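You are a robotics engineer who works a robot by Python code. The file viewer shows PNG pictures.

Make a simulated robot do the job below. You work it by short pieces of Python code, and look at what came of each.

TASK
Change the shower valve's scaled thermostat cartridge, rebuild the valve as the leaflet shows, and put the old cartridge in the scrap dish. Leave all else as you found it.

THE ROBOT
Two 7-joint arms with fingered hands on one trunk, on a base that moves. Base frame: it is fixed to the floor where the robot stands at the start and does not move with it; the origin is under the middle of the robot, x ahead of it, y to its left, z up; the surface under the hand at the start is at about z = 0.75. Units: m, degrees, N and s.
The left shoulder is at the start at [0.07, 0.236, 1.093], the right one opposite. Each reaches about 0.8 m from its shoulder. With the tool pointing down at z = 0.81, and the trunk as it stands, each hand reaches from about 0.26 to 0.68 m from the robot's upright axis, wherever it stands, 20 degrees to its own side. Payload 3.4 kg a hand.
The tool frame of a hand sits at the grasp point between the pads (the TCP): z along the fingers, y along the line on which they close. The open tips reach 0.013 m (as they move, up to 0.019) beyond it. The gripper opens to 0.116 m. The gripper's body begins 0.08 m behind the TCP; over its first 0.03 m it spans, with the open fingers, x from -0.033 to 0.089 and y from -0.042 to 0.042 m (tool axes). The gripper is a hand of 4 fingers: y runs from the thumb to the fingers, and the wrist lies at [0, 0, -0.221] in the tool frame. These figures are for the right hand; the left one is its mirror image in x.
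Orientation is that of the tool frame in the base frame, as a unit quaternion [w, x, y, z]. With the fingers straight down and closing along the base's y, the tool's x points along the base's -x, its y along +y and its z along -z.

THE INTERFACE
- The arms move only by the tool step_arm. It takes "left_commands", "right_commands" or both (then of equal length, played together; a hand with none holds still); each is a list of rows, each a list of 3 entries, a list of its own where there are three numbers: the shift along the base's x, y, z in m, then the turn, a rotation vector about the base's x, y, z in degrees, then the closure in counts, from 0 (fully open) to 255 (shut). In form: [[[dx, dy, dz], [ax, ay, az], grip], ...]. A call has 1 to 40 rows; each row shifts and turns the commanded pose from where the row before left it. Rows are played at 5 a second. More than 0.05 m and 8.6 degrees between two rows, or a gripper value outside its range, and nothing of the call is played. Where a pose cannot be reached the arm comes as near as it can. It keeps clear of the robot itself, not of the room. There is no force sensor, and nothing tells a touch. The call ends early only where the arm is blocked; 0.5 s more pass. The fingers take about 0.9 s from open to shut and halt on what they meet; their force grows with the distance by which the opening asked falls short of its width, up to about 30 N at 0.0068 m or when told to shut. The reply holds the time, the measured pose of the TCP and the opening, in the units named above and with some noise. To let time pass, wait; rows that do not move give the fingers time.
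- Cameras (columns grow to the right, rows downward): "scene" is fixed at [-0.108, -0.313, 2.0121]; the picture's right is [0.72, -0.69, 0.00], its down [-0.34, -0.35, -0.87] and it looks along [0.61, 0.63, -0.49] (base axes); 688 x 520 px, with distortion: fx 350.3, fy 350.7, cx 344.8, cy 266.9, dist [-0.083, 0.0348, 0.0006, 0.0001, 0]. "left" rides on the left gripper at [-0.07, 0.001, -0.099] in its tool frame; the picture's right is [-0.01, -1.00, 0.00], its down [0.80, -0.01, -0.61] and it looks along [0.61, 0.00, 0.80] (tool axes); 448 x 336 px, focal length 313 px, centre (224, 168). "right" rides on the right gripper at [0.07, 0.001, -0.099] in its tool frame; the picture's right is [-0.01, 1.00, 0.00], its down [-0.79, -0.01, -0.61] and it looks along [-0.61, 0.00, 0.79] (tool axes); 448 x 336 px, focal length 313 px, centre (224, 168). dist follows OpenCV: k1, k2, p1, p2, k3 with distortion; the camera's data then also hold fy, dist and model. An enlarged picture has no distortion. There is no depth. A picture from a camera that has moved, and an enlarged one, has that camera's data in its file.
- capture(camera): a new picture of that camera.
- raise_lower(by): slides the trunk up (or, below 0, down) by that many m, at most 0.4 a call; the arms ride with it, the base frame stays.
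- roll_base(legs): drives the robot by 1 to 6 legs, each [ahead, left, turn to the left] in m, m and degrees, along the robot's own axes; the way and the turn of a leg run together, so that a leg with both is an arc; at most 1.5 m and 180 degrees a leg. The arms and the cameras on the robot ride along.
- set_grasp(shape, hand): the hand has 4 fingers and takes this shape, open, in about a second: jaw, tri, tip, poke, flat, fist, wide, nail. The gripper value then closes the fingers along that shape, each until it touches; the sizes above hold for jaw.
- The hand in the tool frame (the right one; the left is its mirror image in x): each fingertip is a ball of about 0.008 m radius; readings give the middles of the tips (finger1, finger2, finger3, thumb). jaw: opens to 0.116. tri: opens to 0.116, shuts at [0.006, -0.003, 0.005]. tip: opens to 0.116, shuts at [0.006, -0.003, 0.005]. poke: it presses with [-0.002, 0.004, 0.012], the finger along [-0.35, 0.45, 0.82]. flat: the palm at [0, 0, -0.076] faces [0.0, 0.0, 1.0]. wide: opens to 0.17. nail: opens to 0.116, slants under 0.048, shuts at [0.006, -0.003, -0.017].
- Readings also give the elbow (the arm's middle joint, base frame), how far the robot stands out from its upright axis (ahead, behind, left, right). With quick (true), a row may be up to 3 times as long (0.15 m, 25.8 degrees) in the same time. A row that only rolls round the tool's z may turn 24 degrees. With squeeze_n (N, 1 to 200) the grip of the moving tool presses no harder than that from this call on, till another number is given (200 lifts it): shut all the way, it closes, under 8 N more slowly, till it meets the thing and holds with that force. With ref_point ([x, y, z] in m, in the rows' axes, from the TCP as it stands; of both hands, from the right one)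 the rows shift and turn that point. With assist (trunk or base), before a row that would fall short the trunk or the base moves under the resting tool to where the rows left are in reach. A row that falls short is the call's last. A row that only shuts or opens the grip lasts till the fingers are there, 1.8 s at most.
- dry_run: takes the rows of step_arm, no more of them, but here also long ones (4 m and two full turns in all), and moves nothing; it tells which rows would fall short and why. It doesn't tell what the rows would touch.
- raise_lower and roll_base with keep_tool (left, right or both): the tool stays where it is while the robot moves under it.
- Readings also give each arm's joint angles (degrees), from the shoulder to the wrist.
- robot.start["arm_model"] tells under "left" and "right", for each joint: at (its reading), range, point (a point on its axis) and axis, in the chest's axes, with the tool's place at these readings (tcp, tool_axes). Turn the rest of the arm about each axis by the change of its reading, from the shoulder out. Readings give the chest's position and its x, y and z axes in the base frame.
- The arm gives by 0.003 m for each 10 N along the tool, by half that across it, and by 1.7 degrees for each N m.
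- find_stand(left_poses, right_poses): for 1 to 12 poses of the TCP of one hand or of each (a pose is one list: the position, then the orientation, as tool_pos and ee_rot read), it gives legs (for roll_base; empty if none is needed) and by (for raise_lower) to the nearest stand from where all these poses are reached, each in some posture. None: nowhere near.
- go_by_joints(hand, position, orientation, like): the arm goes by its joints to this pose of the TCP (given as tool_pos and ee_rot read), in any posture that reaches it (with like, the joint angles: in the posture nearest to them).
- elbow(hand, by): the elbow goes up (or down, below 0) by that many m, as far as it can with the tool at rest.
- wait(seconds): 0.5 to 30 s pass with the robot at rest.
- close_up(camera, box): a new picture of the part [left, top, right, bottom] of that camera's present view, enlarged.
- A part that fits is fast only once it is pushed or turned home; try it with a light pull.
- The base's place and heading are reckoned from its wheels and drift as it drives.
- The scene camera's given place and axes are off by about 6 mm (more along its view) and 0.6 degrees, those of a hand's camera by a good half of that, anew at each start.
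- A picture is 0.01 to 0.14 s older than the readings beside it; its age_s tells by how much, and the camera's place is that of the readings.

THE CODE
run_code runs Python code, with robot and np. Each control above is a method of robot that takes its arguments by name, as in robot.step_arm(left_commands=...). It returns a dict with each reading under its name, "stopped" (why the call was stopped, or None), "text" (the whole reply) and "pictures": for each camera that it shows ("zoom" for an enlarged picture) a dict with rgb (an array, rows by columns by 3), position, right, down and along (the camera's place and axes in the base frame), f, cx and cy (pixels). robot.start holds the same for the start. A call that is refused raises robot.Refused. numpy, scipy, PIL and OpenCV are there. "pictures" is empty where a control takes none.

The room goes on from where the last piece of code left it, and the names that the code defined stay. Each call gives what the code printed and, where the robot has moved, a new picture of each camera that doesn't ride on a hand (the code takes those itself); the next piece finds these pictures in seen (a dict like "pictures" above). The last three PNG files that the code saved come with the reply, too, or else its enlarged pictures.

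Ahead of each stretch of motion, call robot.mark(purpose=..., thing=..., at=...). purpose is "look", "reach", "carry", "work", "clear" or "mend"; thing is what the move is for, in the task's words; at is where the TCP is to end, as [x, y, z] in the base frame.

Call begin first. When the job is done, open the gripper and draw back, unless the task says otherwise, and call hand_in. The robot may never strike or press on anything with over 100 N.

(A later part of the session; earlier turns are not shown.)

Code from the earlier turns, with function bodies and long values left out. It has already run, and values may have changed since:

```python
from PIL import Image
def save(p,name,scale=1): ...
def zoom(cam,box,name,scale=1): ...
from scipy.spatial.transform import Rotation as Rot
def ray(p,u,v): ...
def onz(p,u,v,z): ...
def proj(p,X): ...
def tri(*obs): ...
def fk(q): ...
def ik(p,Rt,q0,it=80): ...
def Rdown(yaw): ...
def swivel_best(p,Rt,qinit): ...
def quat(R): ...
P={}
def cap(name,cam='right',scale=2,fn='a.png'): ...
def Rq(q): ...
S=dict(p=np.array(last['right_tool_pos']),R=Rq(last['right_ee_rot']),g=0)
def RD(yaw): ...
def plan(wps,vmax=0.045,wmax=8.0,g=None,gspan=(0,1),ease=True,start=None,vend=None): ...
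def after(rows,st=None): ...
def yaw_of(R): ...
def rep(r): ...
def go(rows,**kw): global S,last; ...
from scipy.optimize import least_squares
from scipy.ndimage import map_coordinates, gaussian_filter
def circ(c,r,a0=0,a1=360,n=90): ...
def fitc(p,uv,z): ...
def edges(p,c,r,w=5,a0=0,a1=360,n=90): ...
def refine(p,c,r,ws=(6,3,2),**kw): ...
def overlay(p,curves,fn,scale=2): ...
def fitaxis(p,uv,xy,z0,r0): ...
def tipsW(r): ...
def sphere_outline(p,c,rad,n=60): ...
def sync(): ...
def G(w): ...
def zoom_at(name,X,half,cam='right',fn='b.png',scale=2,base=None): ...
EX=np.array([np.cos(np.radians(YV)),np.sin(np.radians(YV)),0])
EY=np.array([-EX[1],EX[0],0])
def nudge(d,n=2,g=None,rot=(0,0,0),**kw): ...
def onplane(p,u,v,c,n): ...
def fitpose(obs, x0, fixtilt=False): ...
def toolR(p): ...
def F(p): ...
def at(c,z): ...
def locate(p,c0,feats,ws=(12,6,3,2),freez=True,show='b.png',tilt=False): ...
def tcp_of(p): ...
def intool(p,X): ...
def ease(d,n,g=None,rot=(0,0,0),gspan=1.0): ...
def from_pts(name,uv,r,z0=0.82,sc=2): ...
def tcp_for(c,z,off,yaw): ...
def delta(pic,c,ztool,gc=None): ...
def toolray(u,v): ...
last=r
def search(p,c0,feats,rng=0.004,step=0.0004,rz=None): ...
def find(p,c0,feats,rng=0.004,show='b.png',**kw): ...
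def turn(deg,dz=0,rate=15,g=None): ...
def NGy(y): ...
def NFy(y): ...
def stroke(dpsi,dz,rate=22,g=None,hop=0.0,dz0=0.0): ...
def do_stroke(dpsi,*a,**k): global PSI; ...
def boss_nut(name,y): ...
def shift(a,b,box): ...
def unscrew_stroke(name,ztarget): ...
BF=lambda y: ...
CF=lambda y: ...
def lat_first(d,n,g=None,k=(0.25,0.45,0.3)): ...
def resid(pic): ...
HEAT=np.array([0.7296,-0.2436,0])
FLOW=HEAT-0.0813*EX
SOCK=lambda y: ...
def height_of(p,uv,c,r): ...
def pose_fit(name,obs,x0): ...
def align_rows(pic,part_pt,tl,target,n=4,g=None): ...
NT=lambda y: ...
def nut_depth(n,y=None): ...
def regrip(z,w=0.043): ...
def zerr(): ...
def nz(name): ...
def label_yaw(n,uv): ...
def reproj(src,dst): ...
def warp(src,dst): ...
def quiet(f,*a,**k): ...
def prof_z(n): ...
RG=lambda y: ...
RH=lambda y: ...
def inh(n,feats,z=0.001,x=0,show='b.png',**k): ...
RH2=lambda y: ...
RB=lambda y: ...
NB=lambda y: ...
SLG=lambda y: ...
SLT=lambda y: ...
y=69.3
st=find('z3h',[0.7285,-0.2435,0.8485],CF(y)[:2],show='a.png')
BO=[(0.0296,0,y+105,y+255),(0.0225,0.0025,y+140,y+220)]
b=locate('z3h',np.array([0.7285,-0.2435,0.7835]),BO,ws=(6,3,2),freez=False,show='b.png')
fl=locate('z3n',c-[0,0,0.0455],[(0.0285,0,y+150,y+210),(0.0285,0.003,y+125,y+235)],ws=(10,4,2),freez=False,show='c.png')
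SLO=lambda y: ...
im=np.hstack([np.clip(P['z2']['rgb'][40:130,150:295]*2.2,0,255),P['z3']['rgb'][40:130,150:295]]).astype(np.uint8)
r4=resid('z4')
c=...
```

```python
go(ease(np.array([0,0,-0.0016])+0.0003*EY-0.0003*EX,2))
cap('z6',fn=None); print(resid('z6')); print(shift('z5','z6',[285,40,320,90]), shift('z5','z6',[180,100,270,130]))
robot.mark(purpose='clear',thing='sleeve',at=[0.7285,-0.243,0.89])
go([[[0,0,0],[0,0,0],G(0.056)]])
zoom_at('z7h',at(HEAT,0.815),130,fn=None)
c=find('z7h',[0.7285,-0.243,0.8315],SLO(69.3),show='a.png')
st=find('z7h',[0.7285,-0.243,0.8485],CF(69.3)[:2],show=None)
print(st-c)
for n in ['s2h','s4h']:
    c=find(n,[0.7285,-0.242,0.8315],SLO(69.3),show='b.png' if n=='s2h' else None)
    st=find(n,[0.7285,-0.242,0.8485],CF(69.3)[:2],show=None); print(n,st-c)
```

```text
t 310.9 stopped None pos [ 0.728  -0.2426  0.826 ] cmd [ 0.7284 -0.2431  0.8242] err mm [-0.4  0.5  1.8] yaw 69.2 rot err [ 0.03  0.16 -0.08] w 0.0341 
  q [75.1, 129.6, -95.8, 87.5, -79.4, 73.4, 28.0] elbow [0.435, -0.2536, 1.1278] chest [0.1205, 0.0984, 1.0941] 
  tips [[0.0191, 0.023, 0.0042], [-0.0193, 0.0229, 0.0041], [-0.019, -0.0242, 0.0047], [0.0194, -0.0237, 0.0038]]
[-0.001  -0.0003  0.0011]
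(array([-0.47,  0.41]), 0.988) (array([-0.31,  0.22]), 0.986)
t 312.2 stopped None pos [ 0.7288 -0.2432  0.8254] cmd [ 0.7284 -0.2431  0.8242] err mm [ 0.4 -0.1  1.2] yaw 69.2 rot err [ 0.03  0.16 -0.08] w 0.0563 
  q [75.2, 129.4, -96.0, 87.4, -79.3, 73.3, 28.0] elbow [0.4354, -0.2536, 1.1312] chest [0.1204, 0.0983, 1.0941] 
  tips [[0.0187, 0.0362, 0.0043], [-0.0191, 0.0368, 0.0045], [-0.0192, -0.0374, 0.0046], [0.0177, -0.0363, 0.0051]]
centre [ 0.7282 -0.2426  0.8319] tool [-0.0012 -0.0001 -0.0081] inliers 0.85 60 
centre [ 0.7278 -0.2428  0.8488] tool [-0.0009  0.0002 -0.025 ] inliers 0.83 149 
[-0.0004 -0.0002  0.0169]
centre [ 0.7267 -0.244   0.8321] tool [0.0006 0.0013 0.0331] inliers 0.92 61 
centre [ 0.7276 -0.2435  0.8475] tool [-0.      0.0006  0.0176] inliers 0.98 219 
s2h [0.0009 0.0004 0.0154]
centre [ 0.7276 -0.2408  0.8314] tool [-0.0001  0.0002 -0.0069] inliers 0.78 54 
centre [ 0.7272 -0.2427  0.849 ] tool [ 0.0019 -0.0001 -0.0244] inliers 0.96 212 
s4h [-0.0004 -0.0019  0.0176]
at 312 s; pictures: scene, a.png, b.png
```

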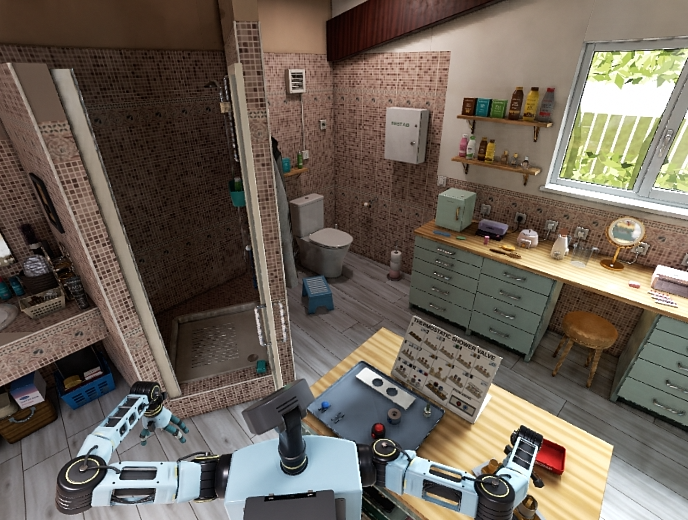

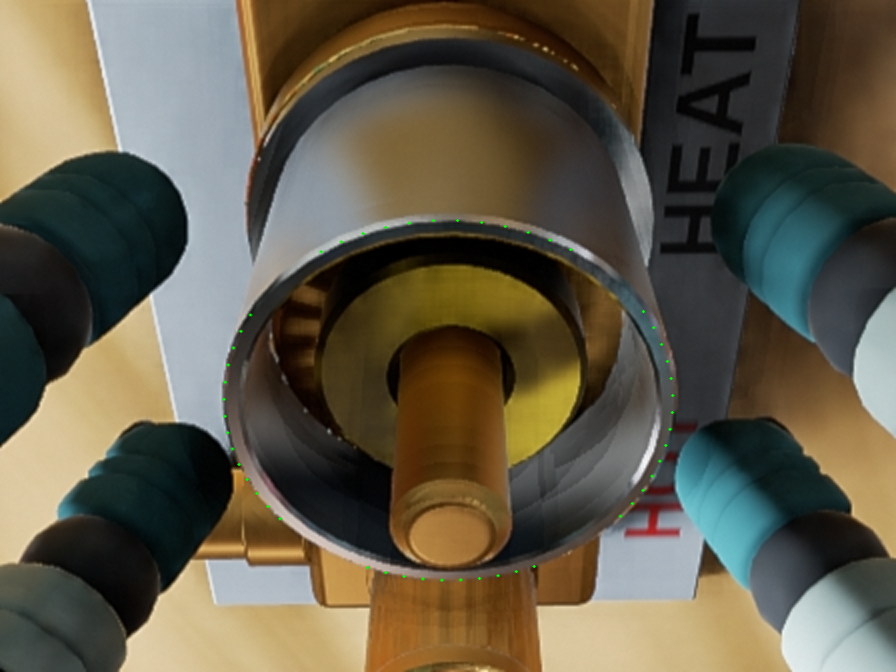

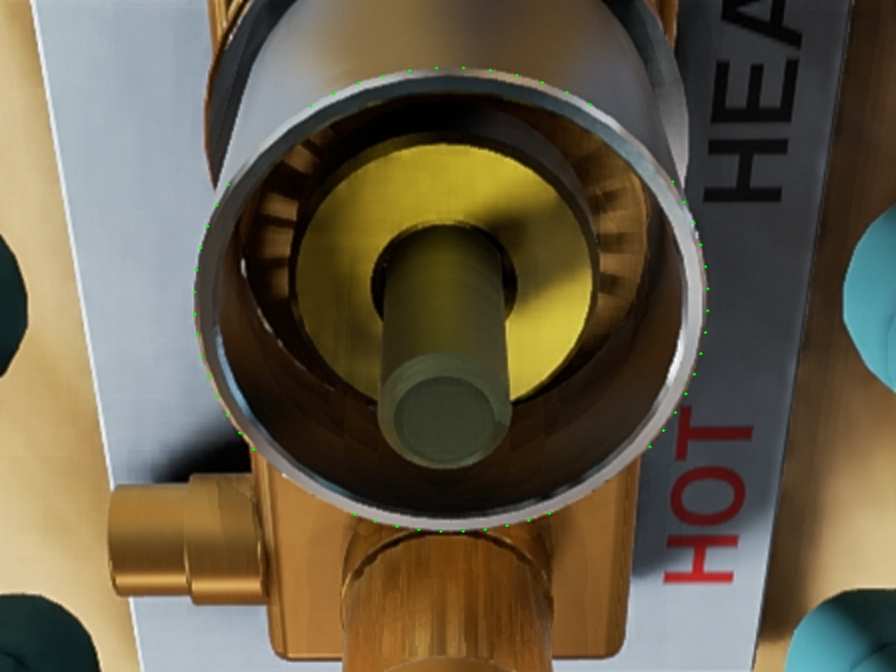

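```python
tgt=np.array([0.7785,0.3482,0.797])
robot.mark(purpose='reach',thing='plate',at=[0.7785,0.3482,0.7698])
rows=plan([(S['p']+[0,0,0.048],S['R']),(np.array([0.73,-0.12,0.895]),RD(76)),(at(tgt,0.865)+[-0.015,-0.08,0],RD(92)),(tgt,RD(93.8))],g=G(0.087),gspan=(0.3,0.7))
print(len(rows)); go(rows)
cap('q1',fn='a.png'); print(resid('q1'))
Image.fromarray(np.vstack([np.hstack([P['p3']['rgb'],P['p4']['rgb']]),np.hstack([P['p5']['rgb'],P['p7']['rgb']])]).astype(np.uint8)).resize((1344,1008),Image.LANCZOS).save('b.png')
for n in ['p3','p4','p5','p6','p7']: print(n,tcp_of(n),yaw_of(Rot.from_matrix(toolR(P[n]))))
```

```text
18
t 317.3 stopped None pos [0.7794 0.3483 0.7994] cmd [0.7785 0.3482 0.797 ] err mm [0.9 0.1 2.4] yaw 93.7 rot err [ 0.08 -0.08 -0.07] w 0.0869 
  q [75.1, 36.4, -73.0, 46.2, -104.2, 87.1, 56.1] elbow [0.6003, 0.0965, 1.0463] chest [0.1214, 0.0986, 1.0949] 
  tips [[0.0186, 0.0504, 0.0035], [-0.0191, 0.0519, 0.005], [-0.019, -0.0512, 0.0053], [0.018, -0.0513, 0.0052]]
[0.0002 0.0004 0.0017]
p3 [ 0.7138 -0.279   0.8262] 69.08761478681095
p4 [ 0.7144 -0.2804  0.8382] 69.14414796259324
p5 [0.7748 0.3498 0.7997] 93.93959208368274
p6 [0.7768 0.3495 0.771 ] 93.92917734322944
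p7 [0.7782 0.3477 0.7702] 93.89177660776963
at 317 s; pictures: scene, a.png, b.png
```

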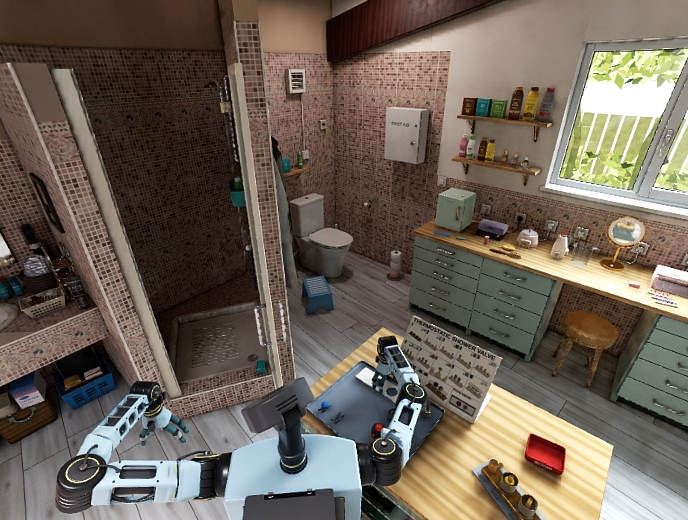

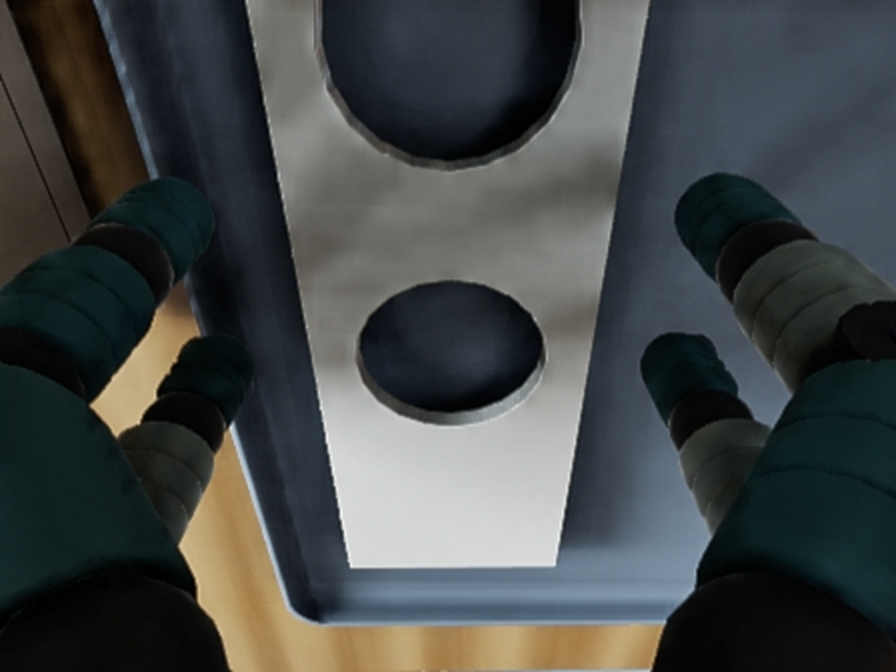

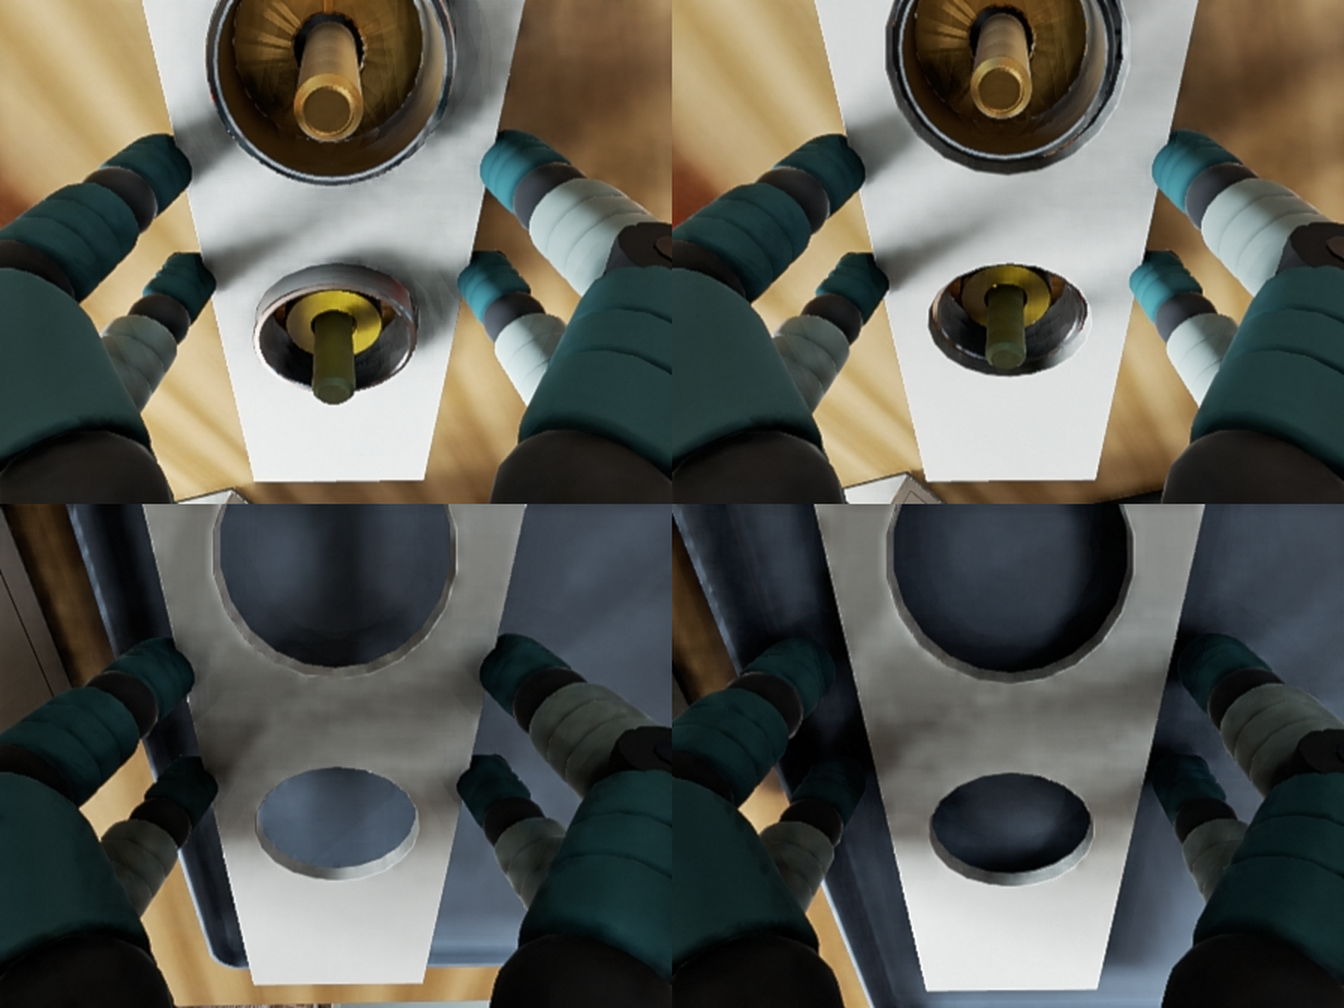

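```python
def line(a,b,n=30): return np.linspace(a,b,n)
def plate_curves(rh=0.0267):
    # plate frame: x along the valve (towards HOT), y left, origin on the top face
    return [circ([0.0406,0,0],rh,0,360,60),circ([-0.0406,0,0],rh,-110,110,45),line([-0.06,0.0385,0],[0.135,0.0385,0],50),line([-0.06,-0.0385,0],[0.135,-0.0385,0],50),line([0.1405,-0.035,0],[0.1405,0.035,0],15)]
def fit_rigid(n,curves,c0,yaw0,ws=(6,3,2,1.5),free=(0,1,2,3,4,5),show='b.png',tl0=(0,0)):
    p=F(n); im=np.sqrt(gaussian_filter(p['rgb'].astype(float),(0.7,0.7,0))+10)
    x=np.r_[c0,np.radians(yaw0),tl0]; free=list(free)
    def T(x,L): return x[:3]+(Rot.from_rotvec([x[4],x[5],0])*Rot.from_rotvec([0,0,x[3]])).apply(L)
    for w in ws:
        obs=[]; s=np.arange(-w,w+.01,0.25)
        for L in curves:
            U=proj(p,T(x,L)); Tn=np.gradient(U,axis=0); N=np.c_[Tn[:,1],-Tn[:,0]]; N/=np.linalg.norm(N,axis=1)[:,None]
            for l,u,nn in zip(L,U,N):
                Q=u+s[:,None]*nn-0.5
                if Q.min()<1 or Q[:,0].max()>im.shape[1]-2 or Q[:,1].max()>im.shape[0]-2: continue
                prof=np.stack([map_coordinates(im[...,k],[Q[:,1],Q[:,0]],order=1) for k in range(3)],1)
                g=gaussian_filter(np.linalg.norm(np.gradient(prof,axis=0),axis=1),1.5); i=g.argmax()
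                if 1<i<len(s)-2 and g[i]>0.02: obs.append((l,u+s[i]*nn,nn))
        L=np.array([o[0] for o in obs]); E=np.array([o[1] for o in obs]); NN=np.array([o[2] for o in obs])
        def res(v):
            xx=x.copy(); xx[free]=v; return ((proj(p,T(xx,L))-E)*NN).sum(1)
        sol=least_squares(res,x[free],loss='soft_l1' if w>3 else 'cauchy',f_scale=0.5,x_scale=np.array([1e-3]*3+[1e-2]*3)[free]); x[free]=sol.x
    if show: overlay(p,[T(x,L) for L in curves],show)
    print(n,'c',x[:3],'tool',intool(n,x[:3]),'yaw',round(np.degrees(x[3]),2),'tool yaw',round(yaw_of(Rot.from_matrix(toolR(p))),2),'tilt',np.round(np.degrees(x[4:]),2),'inl',round(np.mean(np.abs(sol.fun)<0.7),2),len(obs))
    return x
PC=plate_curves()
x=fit_rigid('q1',PC,[0.778,0.348,0.768],93.8,ws=(10,6,3,2,1.5),show='a.png')
x5=fit_rigid('p5',PC,tcp_of('p5')-[0,0,0.001],93.8,ws=(8,6,3,2,1.5),show='b.png')
x7=fit_rigid('p7',PC,tcp_of('p7')-[0,0,0.001],93.8,ws=(8,6,3,2,1.5),show=None)
x4=fit_rigid('p4',PC[2:],tcp_of('p4')-[0,0,0.001],69.3,ws=(8,6,3,2,1.5),show='c.png',free=(0,1,2,3))
```

```text
q1 c [0.7771 0.3452 0.7692] tool [0.0036 0.0013 0.0288] yaw 93.76 tool yaw 93.69 tilt [ 0.54 -0.17] inl 0.9 145
p5 c [0.7748 0.3466 0.7987] tool [0.0032 0.0002 0.0009] yaw 93.79 tool yaw 93.94 tilt [-0.41  3.03] inl 0.91 156
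p7 c [0.7773 0.3446 0.7714] tool [ 0.003   0.0011 -0.0013] yaw 93.81 tool yaw 93.89 tilt [-0.2   2.14] inl 0.91 158
p4 c [ 0.7128 -0.2814  0.8371] tool [0.0015 0.0011 0.0012] yaw 69.13 tool yaw 69.14 tilt [0. 0.] inl 0.95 99
at 317 s; pictures: a.png, b.png, c.png
```

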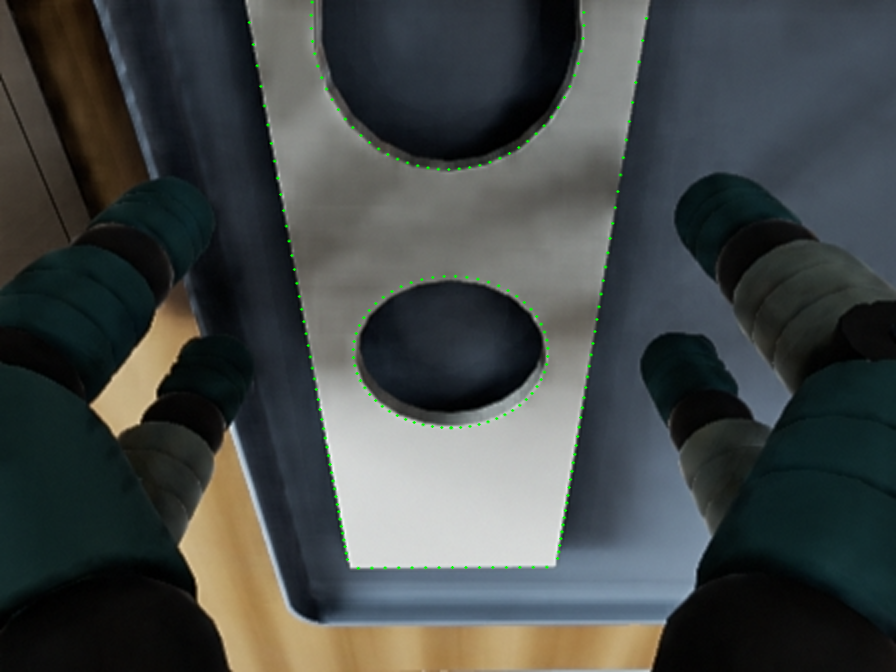

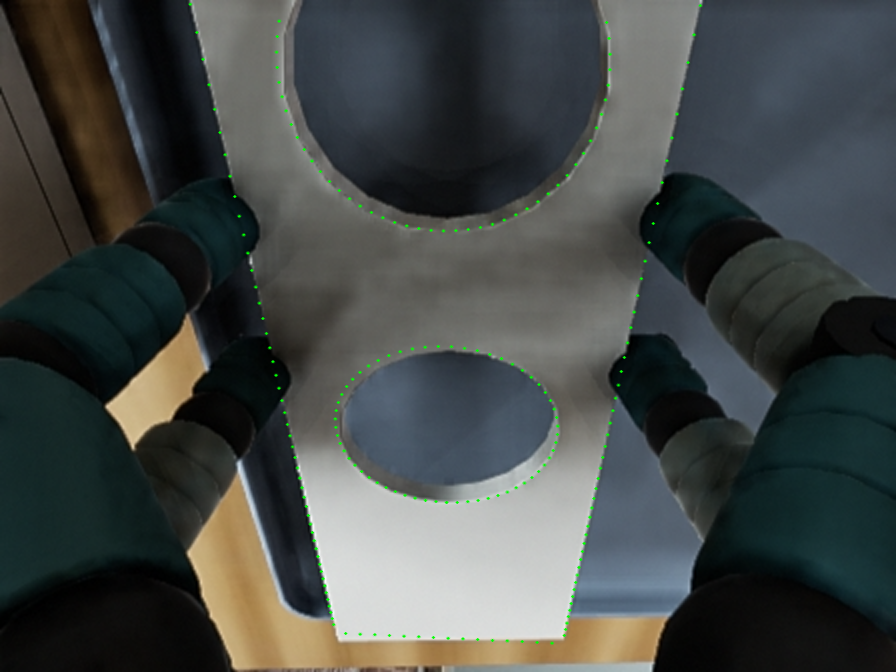

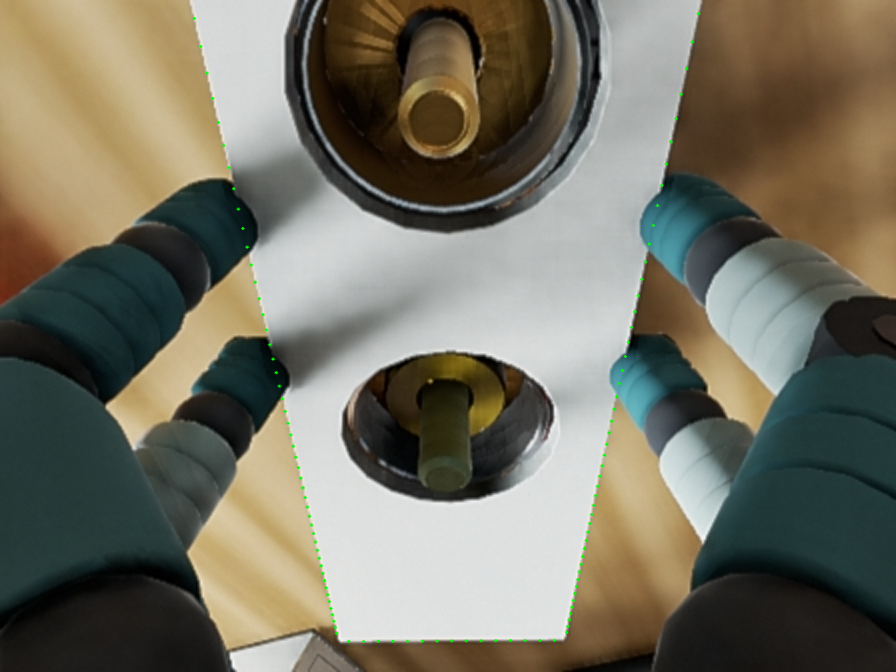

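```python
def plate_curves(rh=0.0262,hw=0.0385,hl=0.1405):
    return [circ([0.0406,0,0],rh,0,360,60),circ([-0.0406,0,0],rh,-110,110,45),line([-0.06,hw,0],[0.135,hw,0],50),line([-0.06,-hw,0],[0.135,-hw,0],50),line([hl,-0.033,0],[hl,0.033,0],15)]
def edges(n,curves,x,w):
    p=F(n); im=np.sqrt(gaussian_filter(p['rgb'].astype(float),(0.7,0.7,0))+10); s=np.arange(-w,w+.01,0.25); obs=[]
    for ci,L in enumerate(curves):
        U=proj(p,x[:3]+(Rot.from_rotvec([x[4],x[5],0])*Rot.from_rotvec([0,0,x[3]])).apply(L)); Tn=np.gradient(U,axis=0); N=np.c_[Tn[:,1],-Tn[:,0]]; N/=np.linalg.norm(N,axis=1)[:,None]
        for j,(u,nn) in enumerate(zip(U,N)):
            Q=u+s[:,None]*nn-0.5
            if Q.min()<1 or Q[:,0].max()>im.shape[1]-2 or Q[:,1].max()>im.shape[0]-2: continue
            prof=np.stack([map_coordinates(im[...,k],[Q[:,1],Q[:,0]],order=1) for k in range(3)],1)
            g=gaussian_filter(np.linalg.norm(np.gradient(prof,axis=0),axis=1),1.5); i=g.argmax()
            if 1<i<len(s)-2 and g[i]>0.02: obs.append((ci,j,u+s[i]*nn,nn))
    return obs
for n,x0 in [('q1',x),('p7',x7)]:
    v=np.r_[x0[:4],0.026,0.0385,0.1405]
    for w in (4,2.5,1.5,1.5):
        ob=edges(n,plate_curves(*v[4:]),np.r_[v[:4],0,0],w)
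        def res(v):
            C=plate_curves(*v[4:]); L=np.array([C[o[0]][o[1]] for o in ob])
            return ((proj(F(n),v[:3]+Rot.from_rotvec([0,0,v[3]]).apply(L))-np.array([o[2] for o in ob]))*np.array([o[3] for o in ob])).sum(1)
        s=least_squares(res,v,loss='soft_l1',f_scale=0.3,x_scale=[1e-3]*3+[1e-2]+[1e-3]*3); v=s.x
    print(n,v[:3],intool(n,v[:3]),np.degrees(v[3]),v[4:],np.std(s.fun),len(ob))
    overlay(F(n),[v[:3]+Rot.from_rotvec([0,0,v[3]]).apply(L) for L in plate_curves(*v[4:])],n+'.png')
```

```text
q1 [0.777  0.3463 0.7687] [0.0025 0.0013 0.0293] 93.75030795174172 [0.0259 0.0387 0.1424] 0.26653354942986335 202
p7 [0.7767 0.3459 0.7709] [ 0.0017  0.0017 -0.0007] 93.79677841456464 [0.026  0.0387 0.1418] 0.3121212162004923 209
at 317 s; pictures: q1.png, p7.png
```

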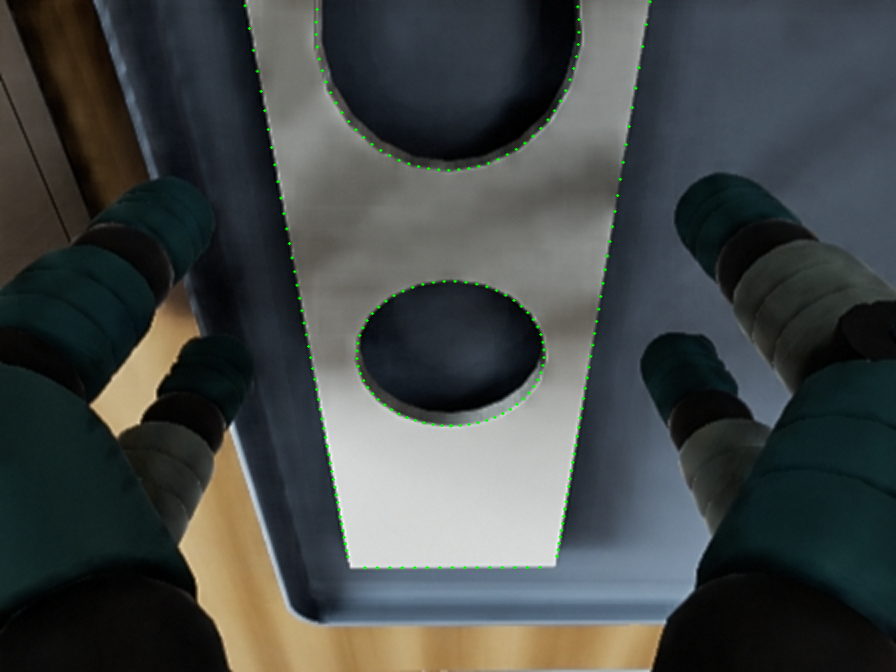

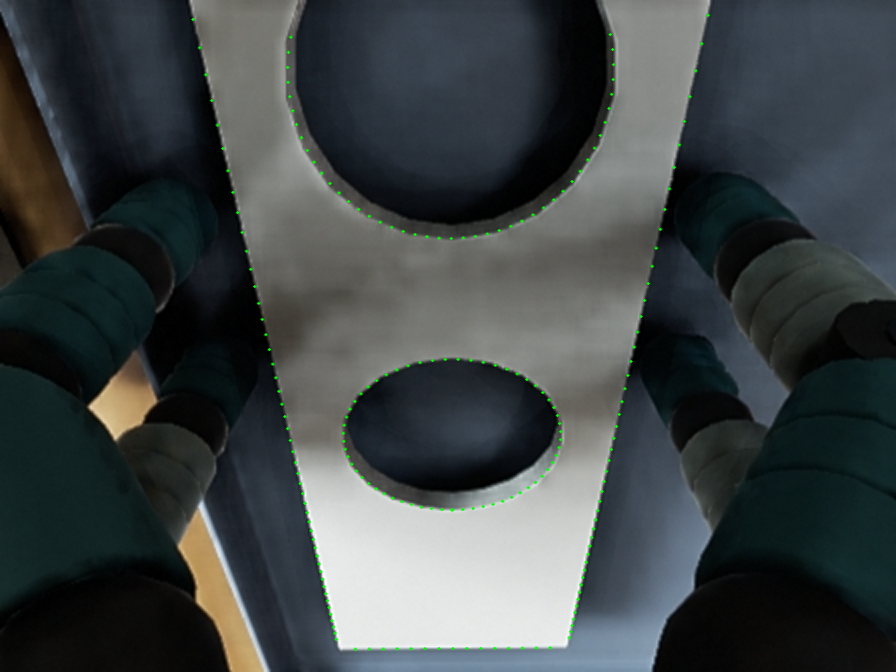

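```python
PC=plate_curves(0.026,0.0387,0.142)
x=fit_rigid('q1',PC,[0.777,0.3463,0.7687],93.75,ws=(2,1.5),show=None,free=(0,1,2,3))
d=delta('q1',x[:3],0.0023,gc=(0.0013,0.0008)); print(d)
go(lat_first(d,6,g=G(0.086)))
cap('q2',fn='a.png'); print(resid('q2'))
x=fit_rigid('q2',PC,x[:3],93.75,ws=(6,3,2,1.5),show='b.png',free=(0,1,2,3))
```

```text
q1 c [0.777  0.3462 0.7688] tool [0.0026 0.0013 0.0292] yaw 93.76 tool yaw 93.69 tilt [0. 0.] inl 0.95 206
[-0.0003 -0.0012 -0.0269]
t 319.1 stopped None pos [0.7777 0.3468 0.7704] cmd [0.7782 0.347  0.7701] err mm [-0.5 -0.2  0.3] yaw 93.7 rot err [ 0.08 -0.08 -0.07] w 0.0869 
  q [72.5, 35.2, -73.4, 44.0, -104.4, 83.8, 55.2] elbow [0.5977, 0.0972, 1.034] chest [0.1214, 0.0987, 1.0949] 
  tips [[0.0186, 0.0504, 0.0035], [-0.0191, 0.0519, 0.005], [-0.019, -0.0512, 0.0053], [0.018, -0.0513, 0.0052]]
[-0.001  -0.0003 -0.0003]
q2 c [0.7768 0.3454 0.7691] tool [0.0012 0.     0.0001] yaw 93.73 tool yaw 93.68 tilt [0. 0.] inl 0.95 207
at 319 s; pictures: scene, a.png, b.png
```

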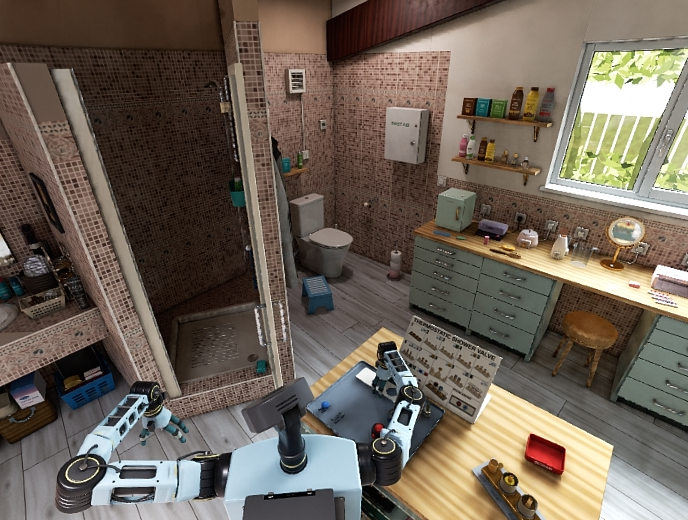

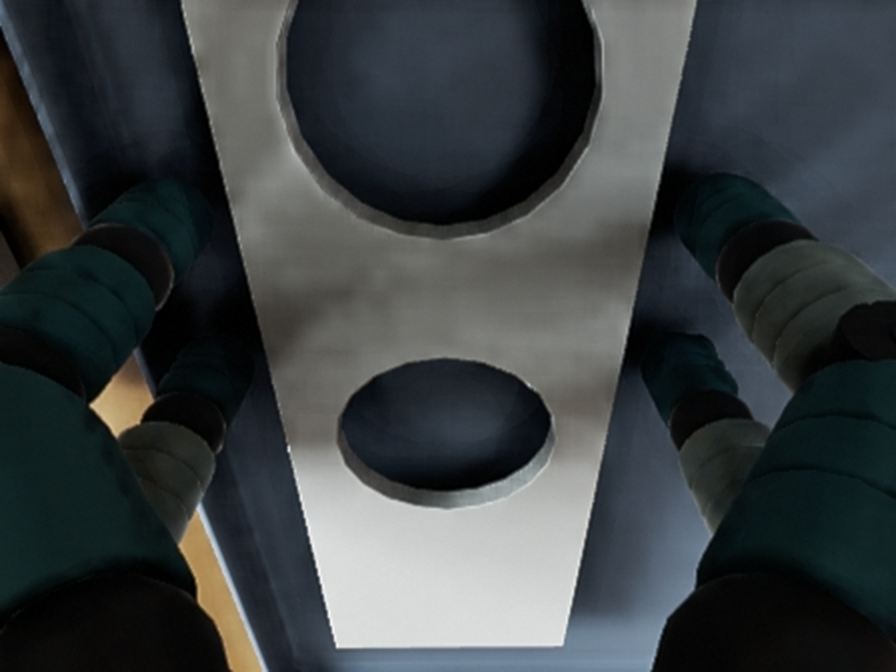

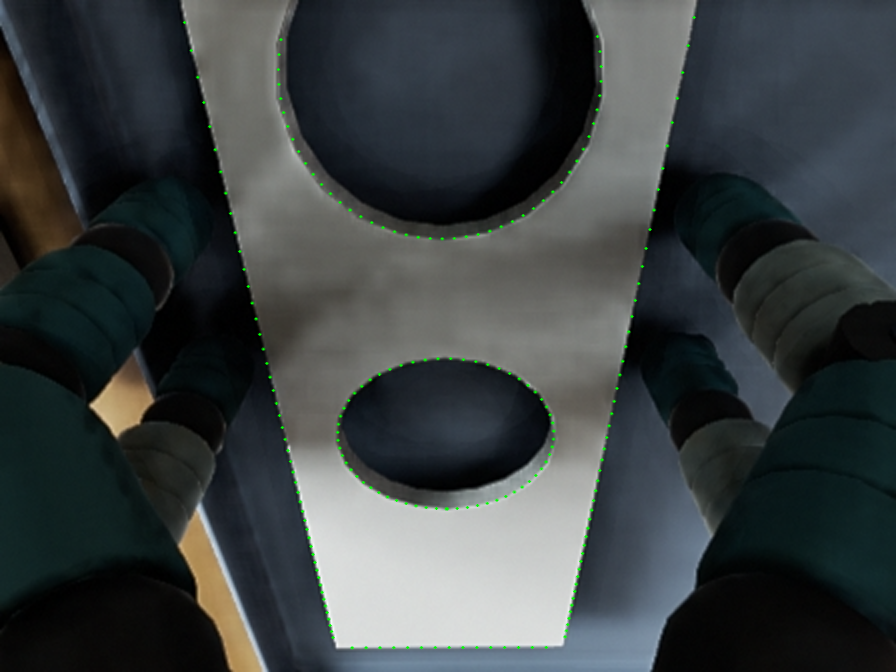

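```python
go([[[0.0005,0,0.0012],[0,0,0],G(0.083)],[[0,0,0],[0,0,0],255]],squeeze_n=18)
cap('q3',fn=None)
x=fit_rigid('q3',PC,x[:3],93.75,ws=(6,3,2,1.5),show='a.png')
if last['right_gripper_width']<0.075:
    robot.mark(purpose='carry',thing='plate',at=[0.7145,-0.280,0.826])
    go(ease([-0.002,0,0.02],4))
    cap('q4',fn=None)
    x=fit_rigid('q4',PC,tcp_of('q4')+[0,-0.001,-0.001],93.75,ws=(6,3,2,1.5),show='b.png')
```

```text
t 320.3 stopped None pos [0.7787 0.3477 0.7728] cmd [0.7787 0.347  0.7713] err mm [-0.   0.7  1.5] yaw 93.7 rot err [ 0.08 -0.08 -0.07] w 0.0767 
  q [72.6, 35.2, -73.4, 44.0, -104.4, 84.0, 55.1] elbow [0.5986, 0.0999, 1.0327] chest [0.1214, 0.0987, 1.0949] 
  tips [[0.0188, 0.0442, 0.0057], [-0.0186, 0.043, 0.0052], [-0.0189, -0.0469, 0.0043], [0.0178, -0.0475, 0.0048]]
q3 c [0.7793 0.3457 0.7698] tool [ 0.0012 -0.002   0.0013] yaw 93.04 tool yaw 93.65 tilt [ 0.02 -0.03] inl 0.93 206
at 320 s; pictures: scene, a.png
```

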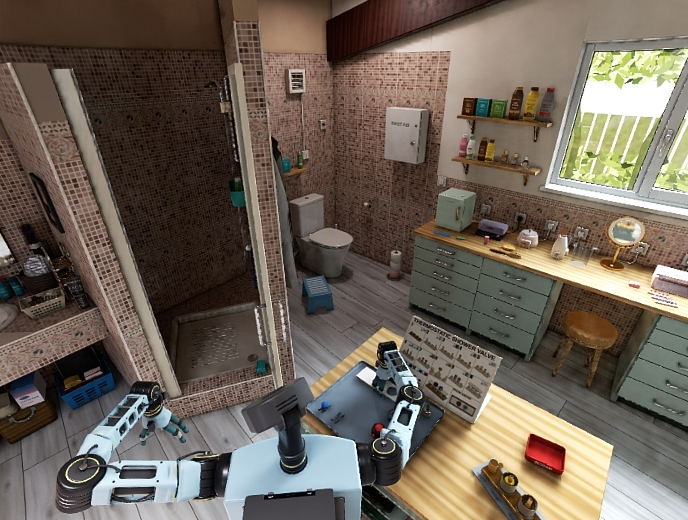

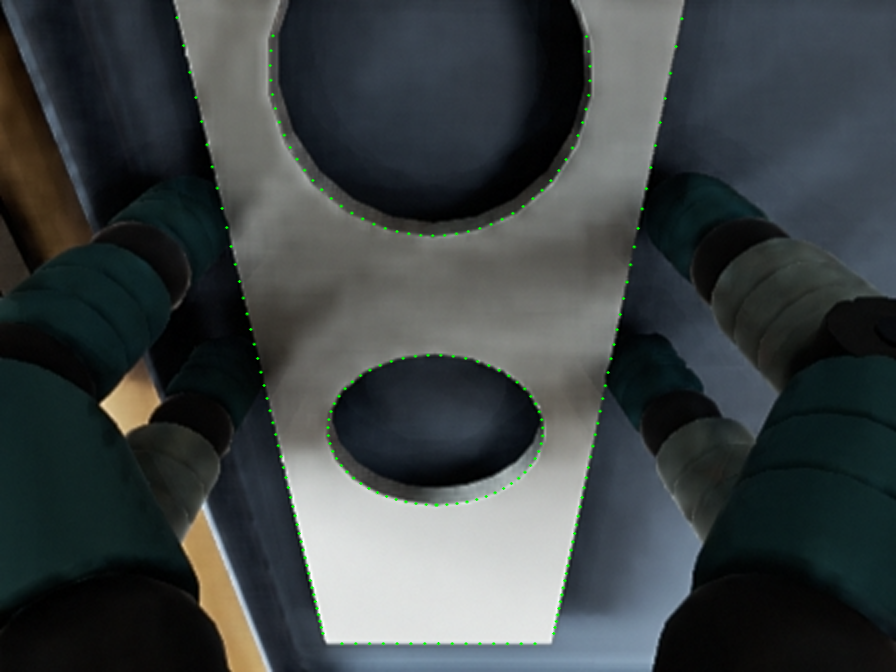

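```python
go([[[0,0,0.0004],[0,0,0],255],[[0,0,0],[0,0,0],255],[[0,0,0],[0,0,0],255]],squeeze_n=18)
cap('q3',fn=None)
x=fit_rigid('q3',PC,x[:3],93.4,ws=(8,6,3,2,1.5),show='a.png')
```

```text
t 321.1 stopped None pos [0.7798 0.3465 0.773 ] cmd [0.7787 0.347  0.7717] err mm [ 1.1 -0.5  1.3] yaw 93.7 rot err [ 0.08 -0.08 -0.07] w 0.0713 
  q [72.7, 35.2, -73.3, 43.9, -104.4, 84.0, 55.0] elbow [0.5986, 0.0999, 1.0327] chest [0.1216, 0.0987, 1.0949] 
  tips [[0.0189, 0.0422, 0.0051], [-0.0197, 0.0421, 0.0055], [-0.019, -0.0441, 0.0056], [0.0182, -0.0436, 0.0054]]
q3 c [0.7787 0.3464 0.7702] tool [ 0.0013 -0.001   0.0013] yaw 93.06 tool yaw 93.72 tilt [-0.37 -0.35] inl 0.93 195
at 321 s; pictures: scene, a.png
```

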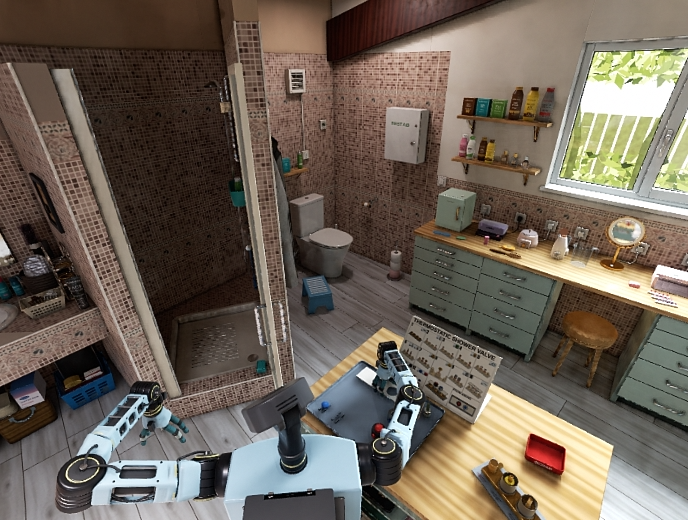

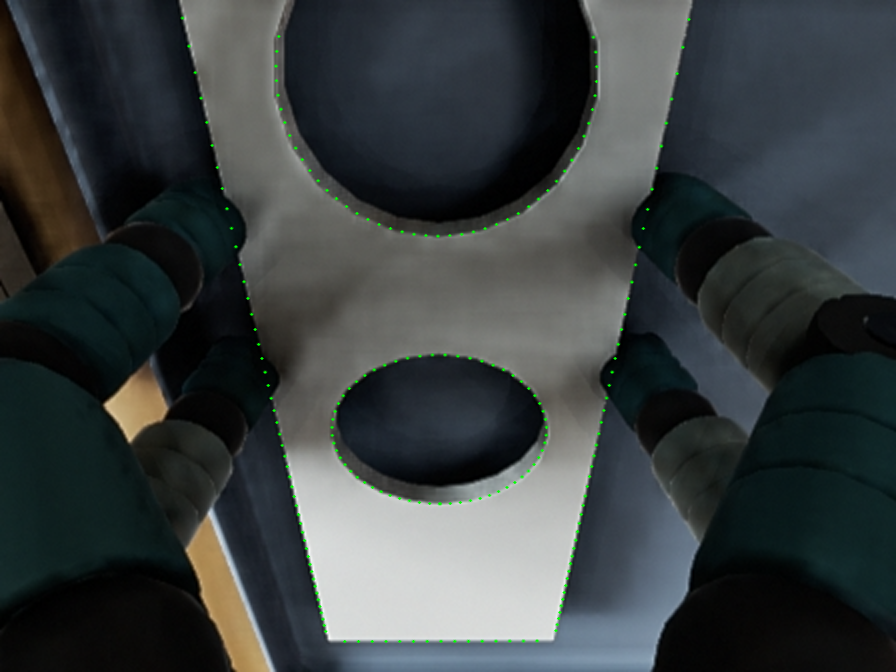

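```python
robot.mark(purpose='carry',thing='plate',at=[0.7145,-0.280,0.826])
go(ease([-0.003,0,0.022],5))
cap('q4',fn=None)
x=fit_rigid('q4',PC,tcp_of('q4')+[0.001,-0.001,-0.001],93.2,ws=(8,6,3,2,1.5),show='a.png')
zoom('scene',[340,345,460,440],'b.png')
```

```text
t 322.7 stopped None pos [0.7747 0.3465 0.7938] cmd [0.7757 0.347  0.7937] err mm [-1.  -0.5  0.1] yaw 93.7 rot err [ 0.08 -0.08 -0.07] w 0.0713 
  q [74.2, 37.5, -73.0, 48.5, -104.1, 86.8, 57.3] elbow [0.5988, 0.093, 1.0414] chest [0.1216, 0.0988, 1.0949] 
  tips [[0.0189, 0.0422, 0.0051], [-0.0197, 0.0421, 0.0055], [-0.019, -0.0441, 0.0056], [0.0182, -0.0436, 0.0054]]
q4 c [0.7755 0.3456 0.7922] tool [ 0.0012 -0.001   0.0013] yaw 92.97 tool yaw 93.66 tilt [-0.42 -0.37] inl 0.92 194
at 323 s; pictures: scene, a.png, b.png
```

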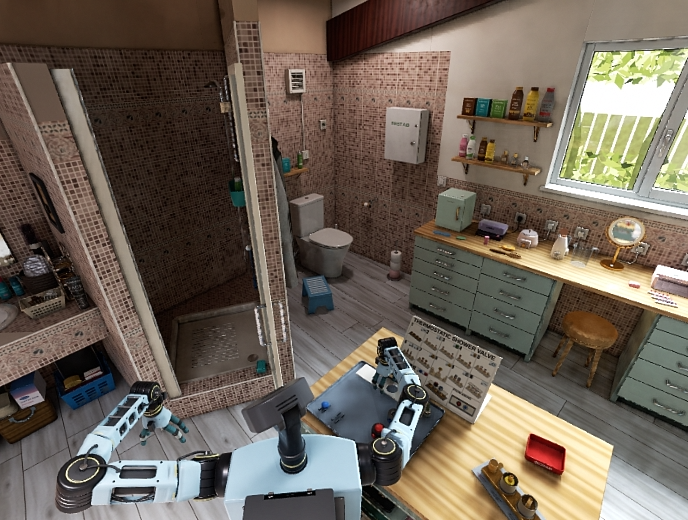

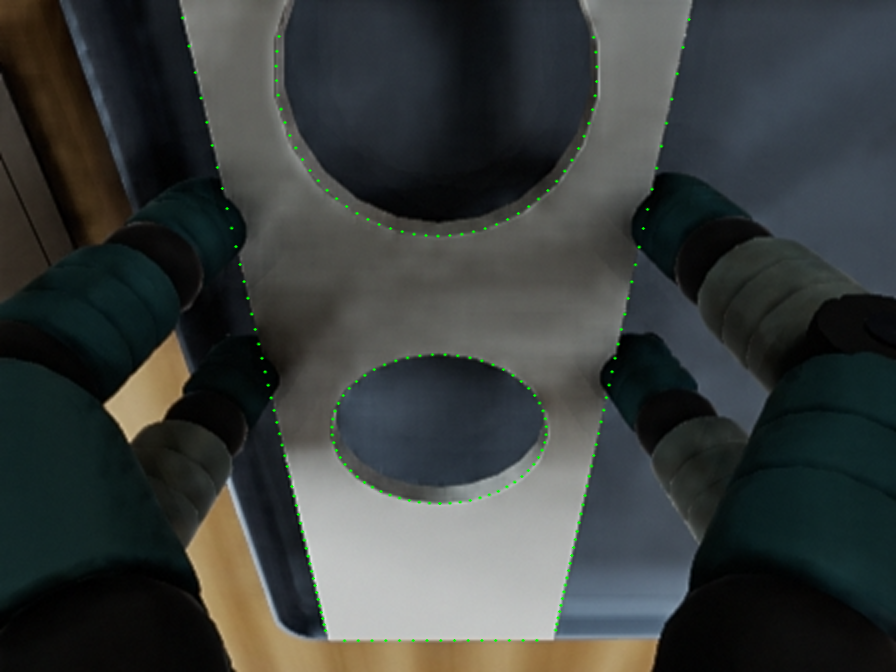

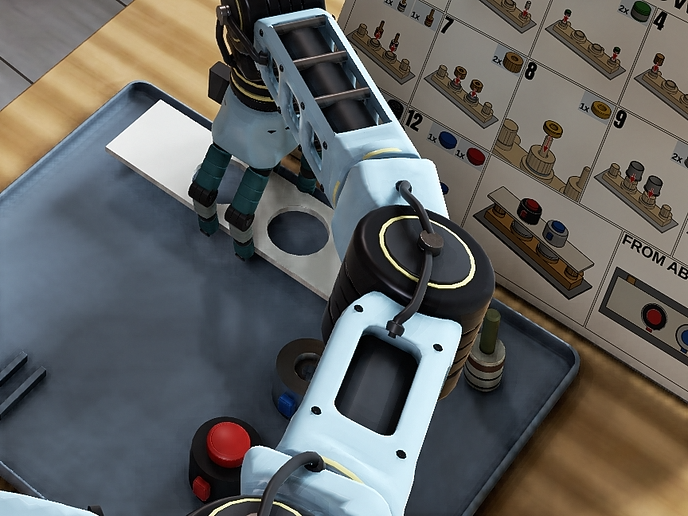

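```python
mid=np.array([0.7284,-0.2428,0])-0.04065*EX
tgt=tcp_for(mid,0.8435,(0.0012,-0.001),70.0); print(tgt)
rows=plan([(np.array([0.757,0.34,0.86]),RD(93.8)),(np.array([0.73,0.20,0.892]),RD(90)),(at(tgt,0.888)+[0.004,0.05,0],RD(71)),(at(tgt,0.868),RD(70.0)),(tgt,RD(70.0))],vmax=0.035)
print(len(rows)); go(rows)
cap('q5',fn='a.png'); print(resid('q5'))
x=fit_rigid('q5',PC,tcp_of('q5')+toolR(P['q5'])@[0.0012,-0.001,0.0013],69.3,ws=(3,2,1.5),show='b.png')
zoom_at('q5f',at(FLOW,0.835),125,fn='c.png'); zoom_at('q5h',at(HEAT,0.835),75,fn='d.png')
```

```text
[ 0.7135 -0.2794  0.8435]
23
t 328.5 stopped None pos [ 0.7123 -0.2792  0.8457] cmd [ 0.7135 -0.2794  0.8435] err mm [-1.2  0.2  2.2] yaw 70.2 rot err [0.09 0.07 0.21] w 0.0712 
  q [75.5, 133.9, -94.3, 85.6, -78.5, 76.1, 21.1] elbow [0.4177, -0.2598, 1.1358] chest [0.1202, 0.0978, 1.0931] 
  tips [[0.0189, 0.0422, 0.0051], [-0.0197, 0.0421, 0.0055], [-0.019, -0.0441, 0.0056], [0.0182, -0.0436, 0.0054]]
[-0.0018 -0.0004  0.0015]
q5 c [ 0.7118 -0.2815  0.8429] tool [ 0.0009 -0.0011  0.0015] yaw 69.59 tool yaw 70.23 tilt [-0.41  0.09] inl 0.92 191
at 329 s; pictures: scene, b.png, c.png, d.png
```

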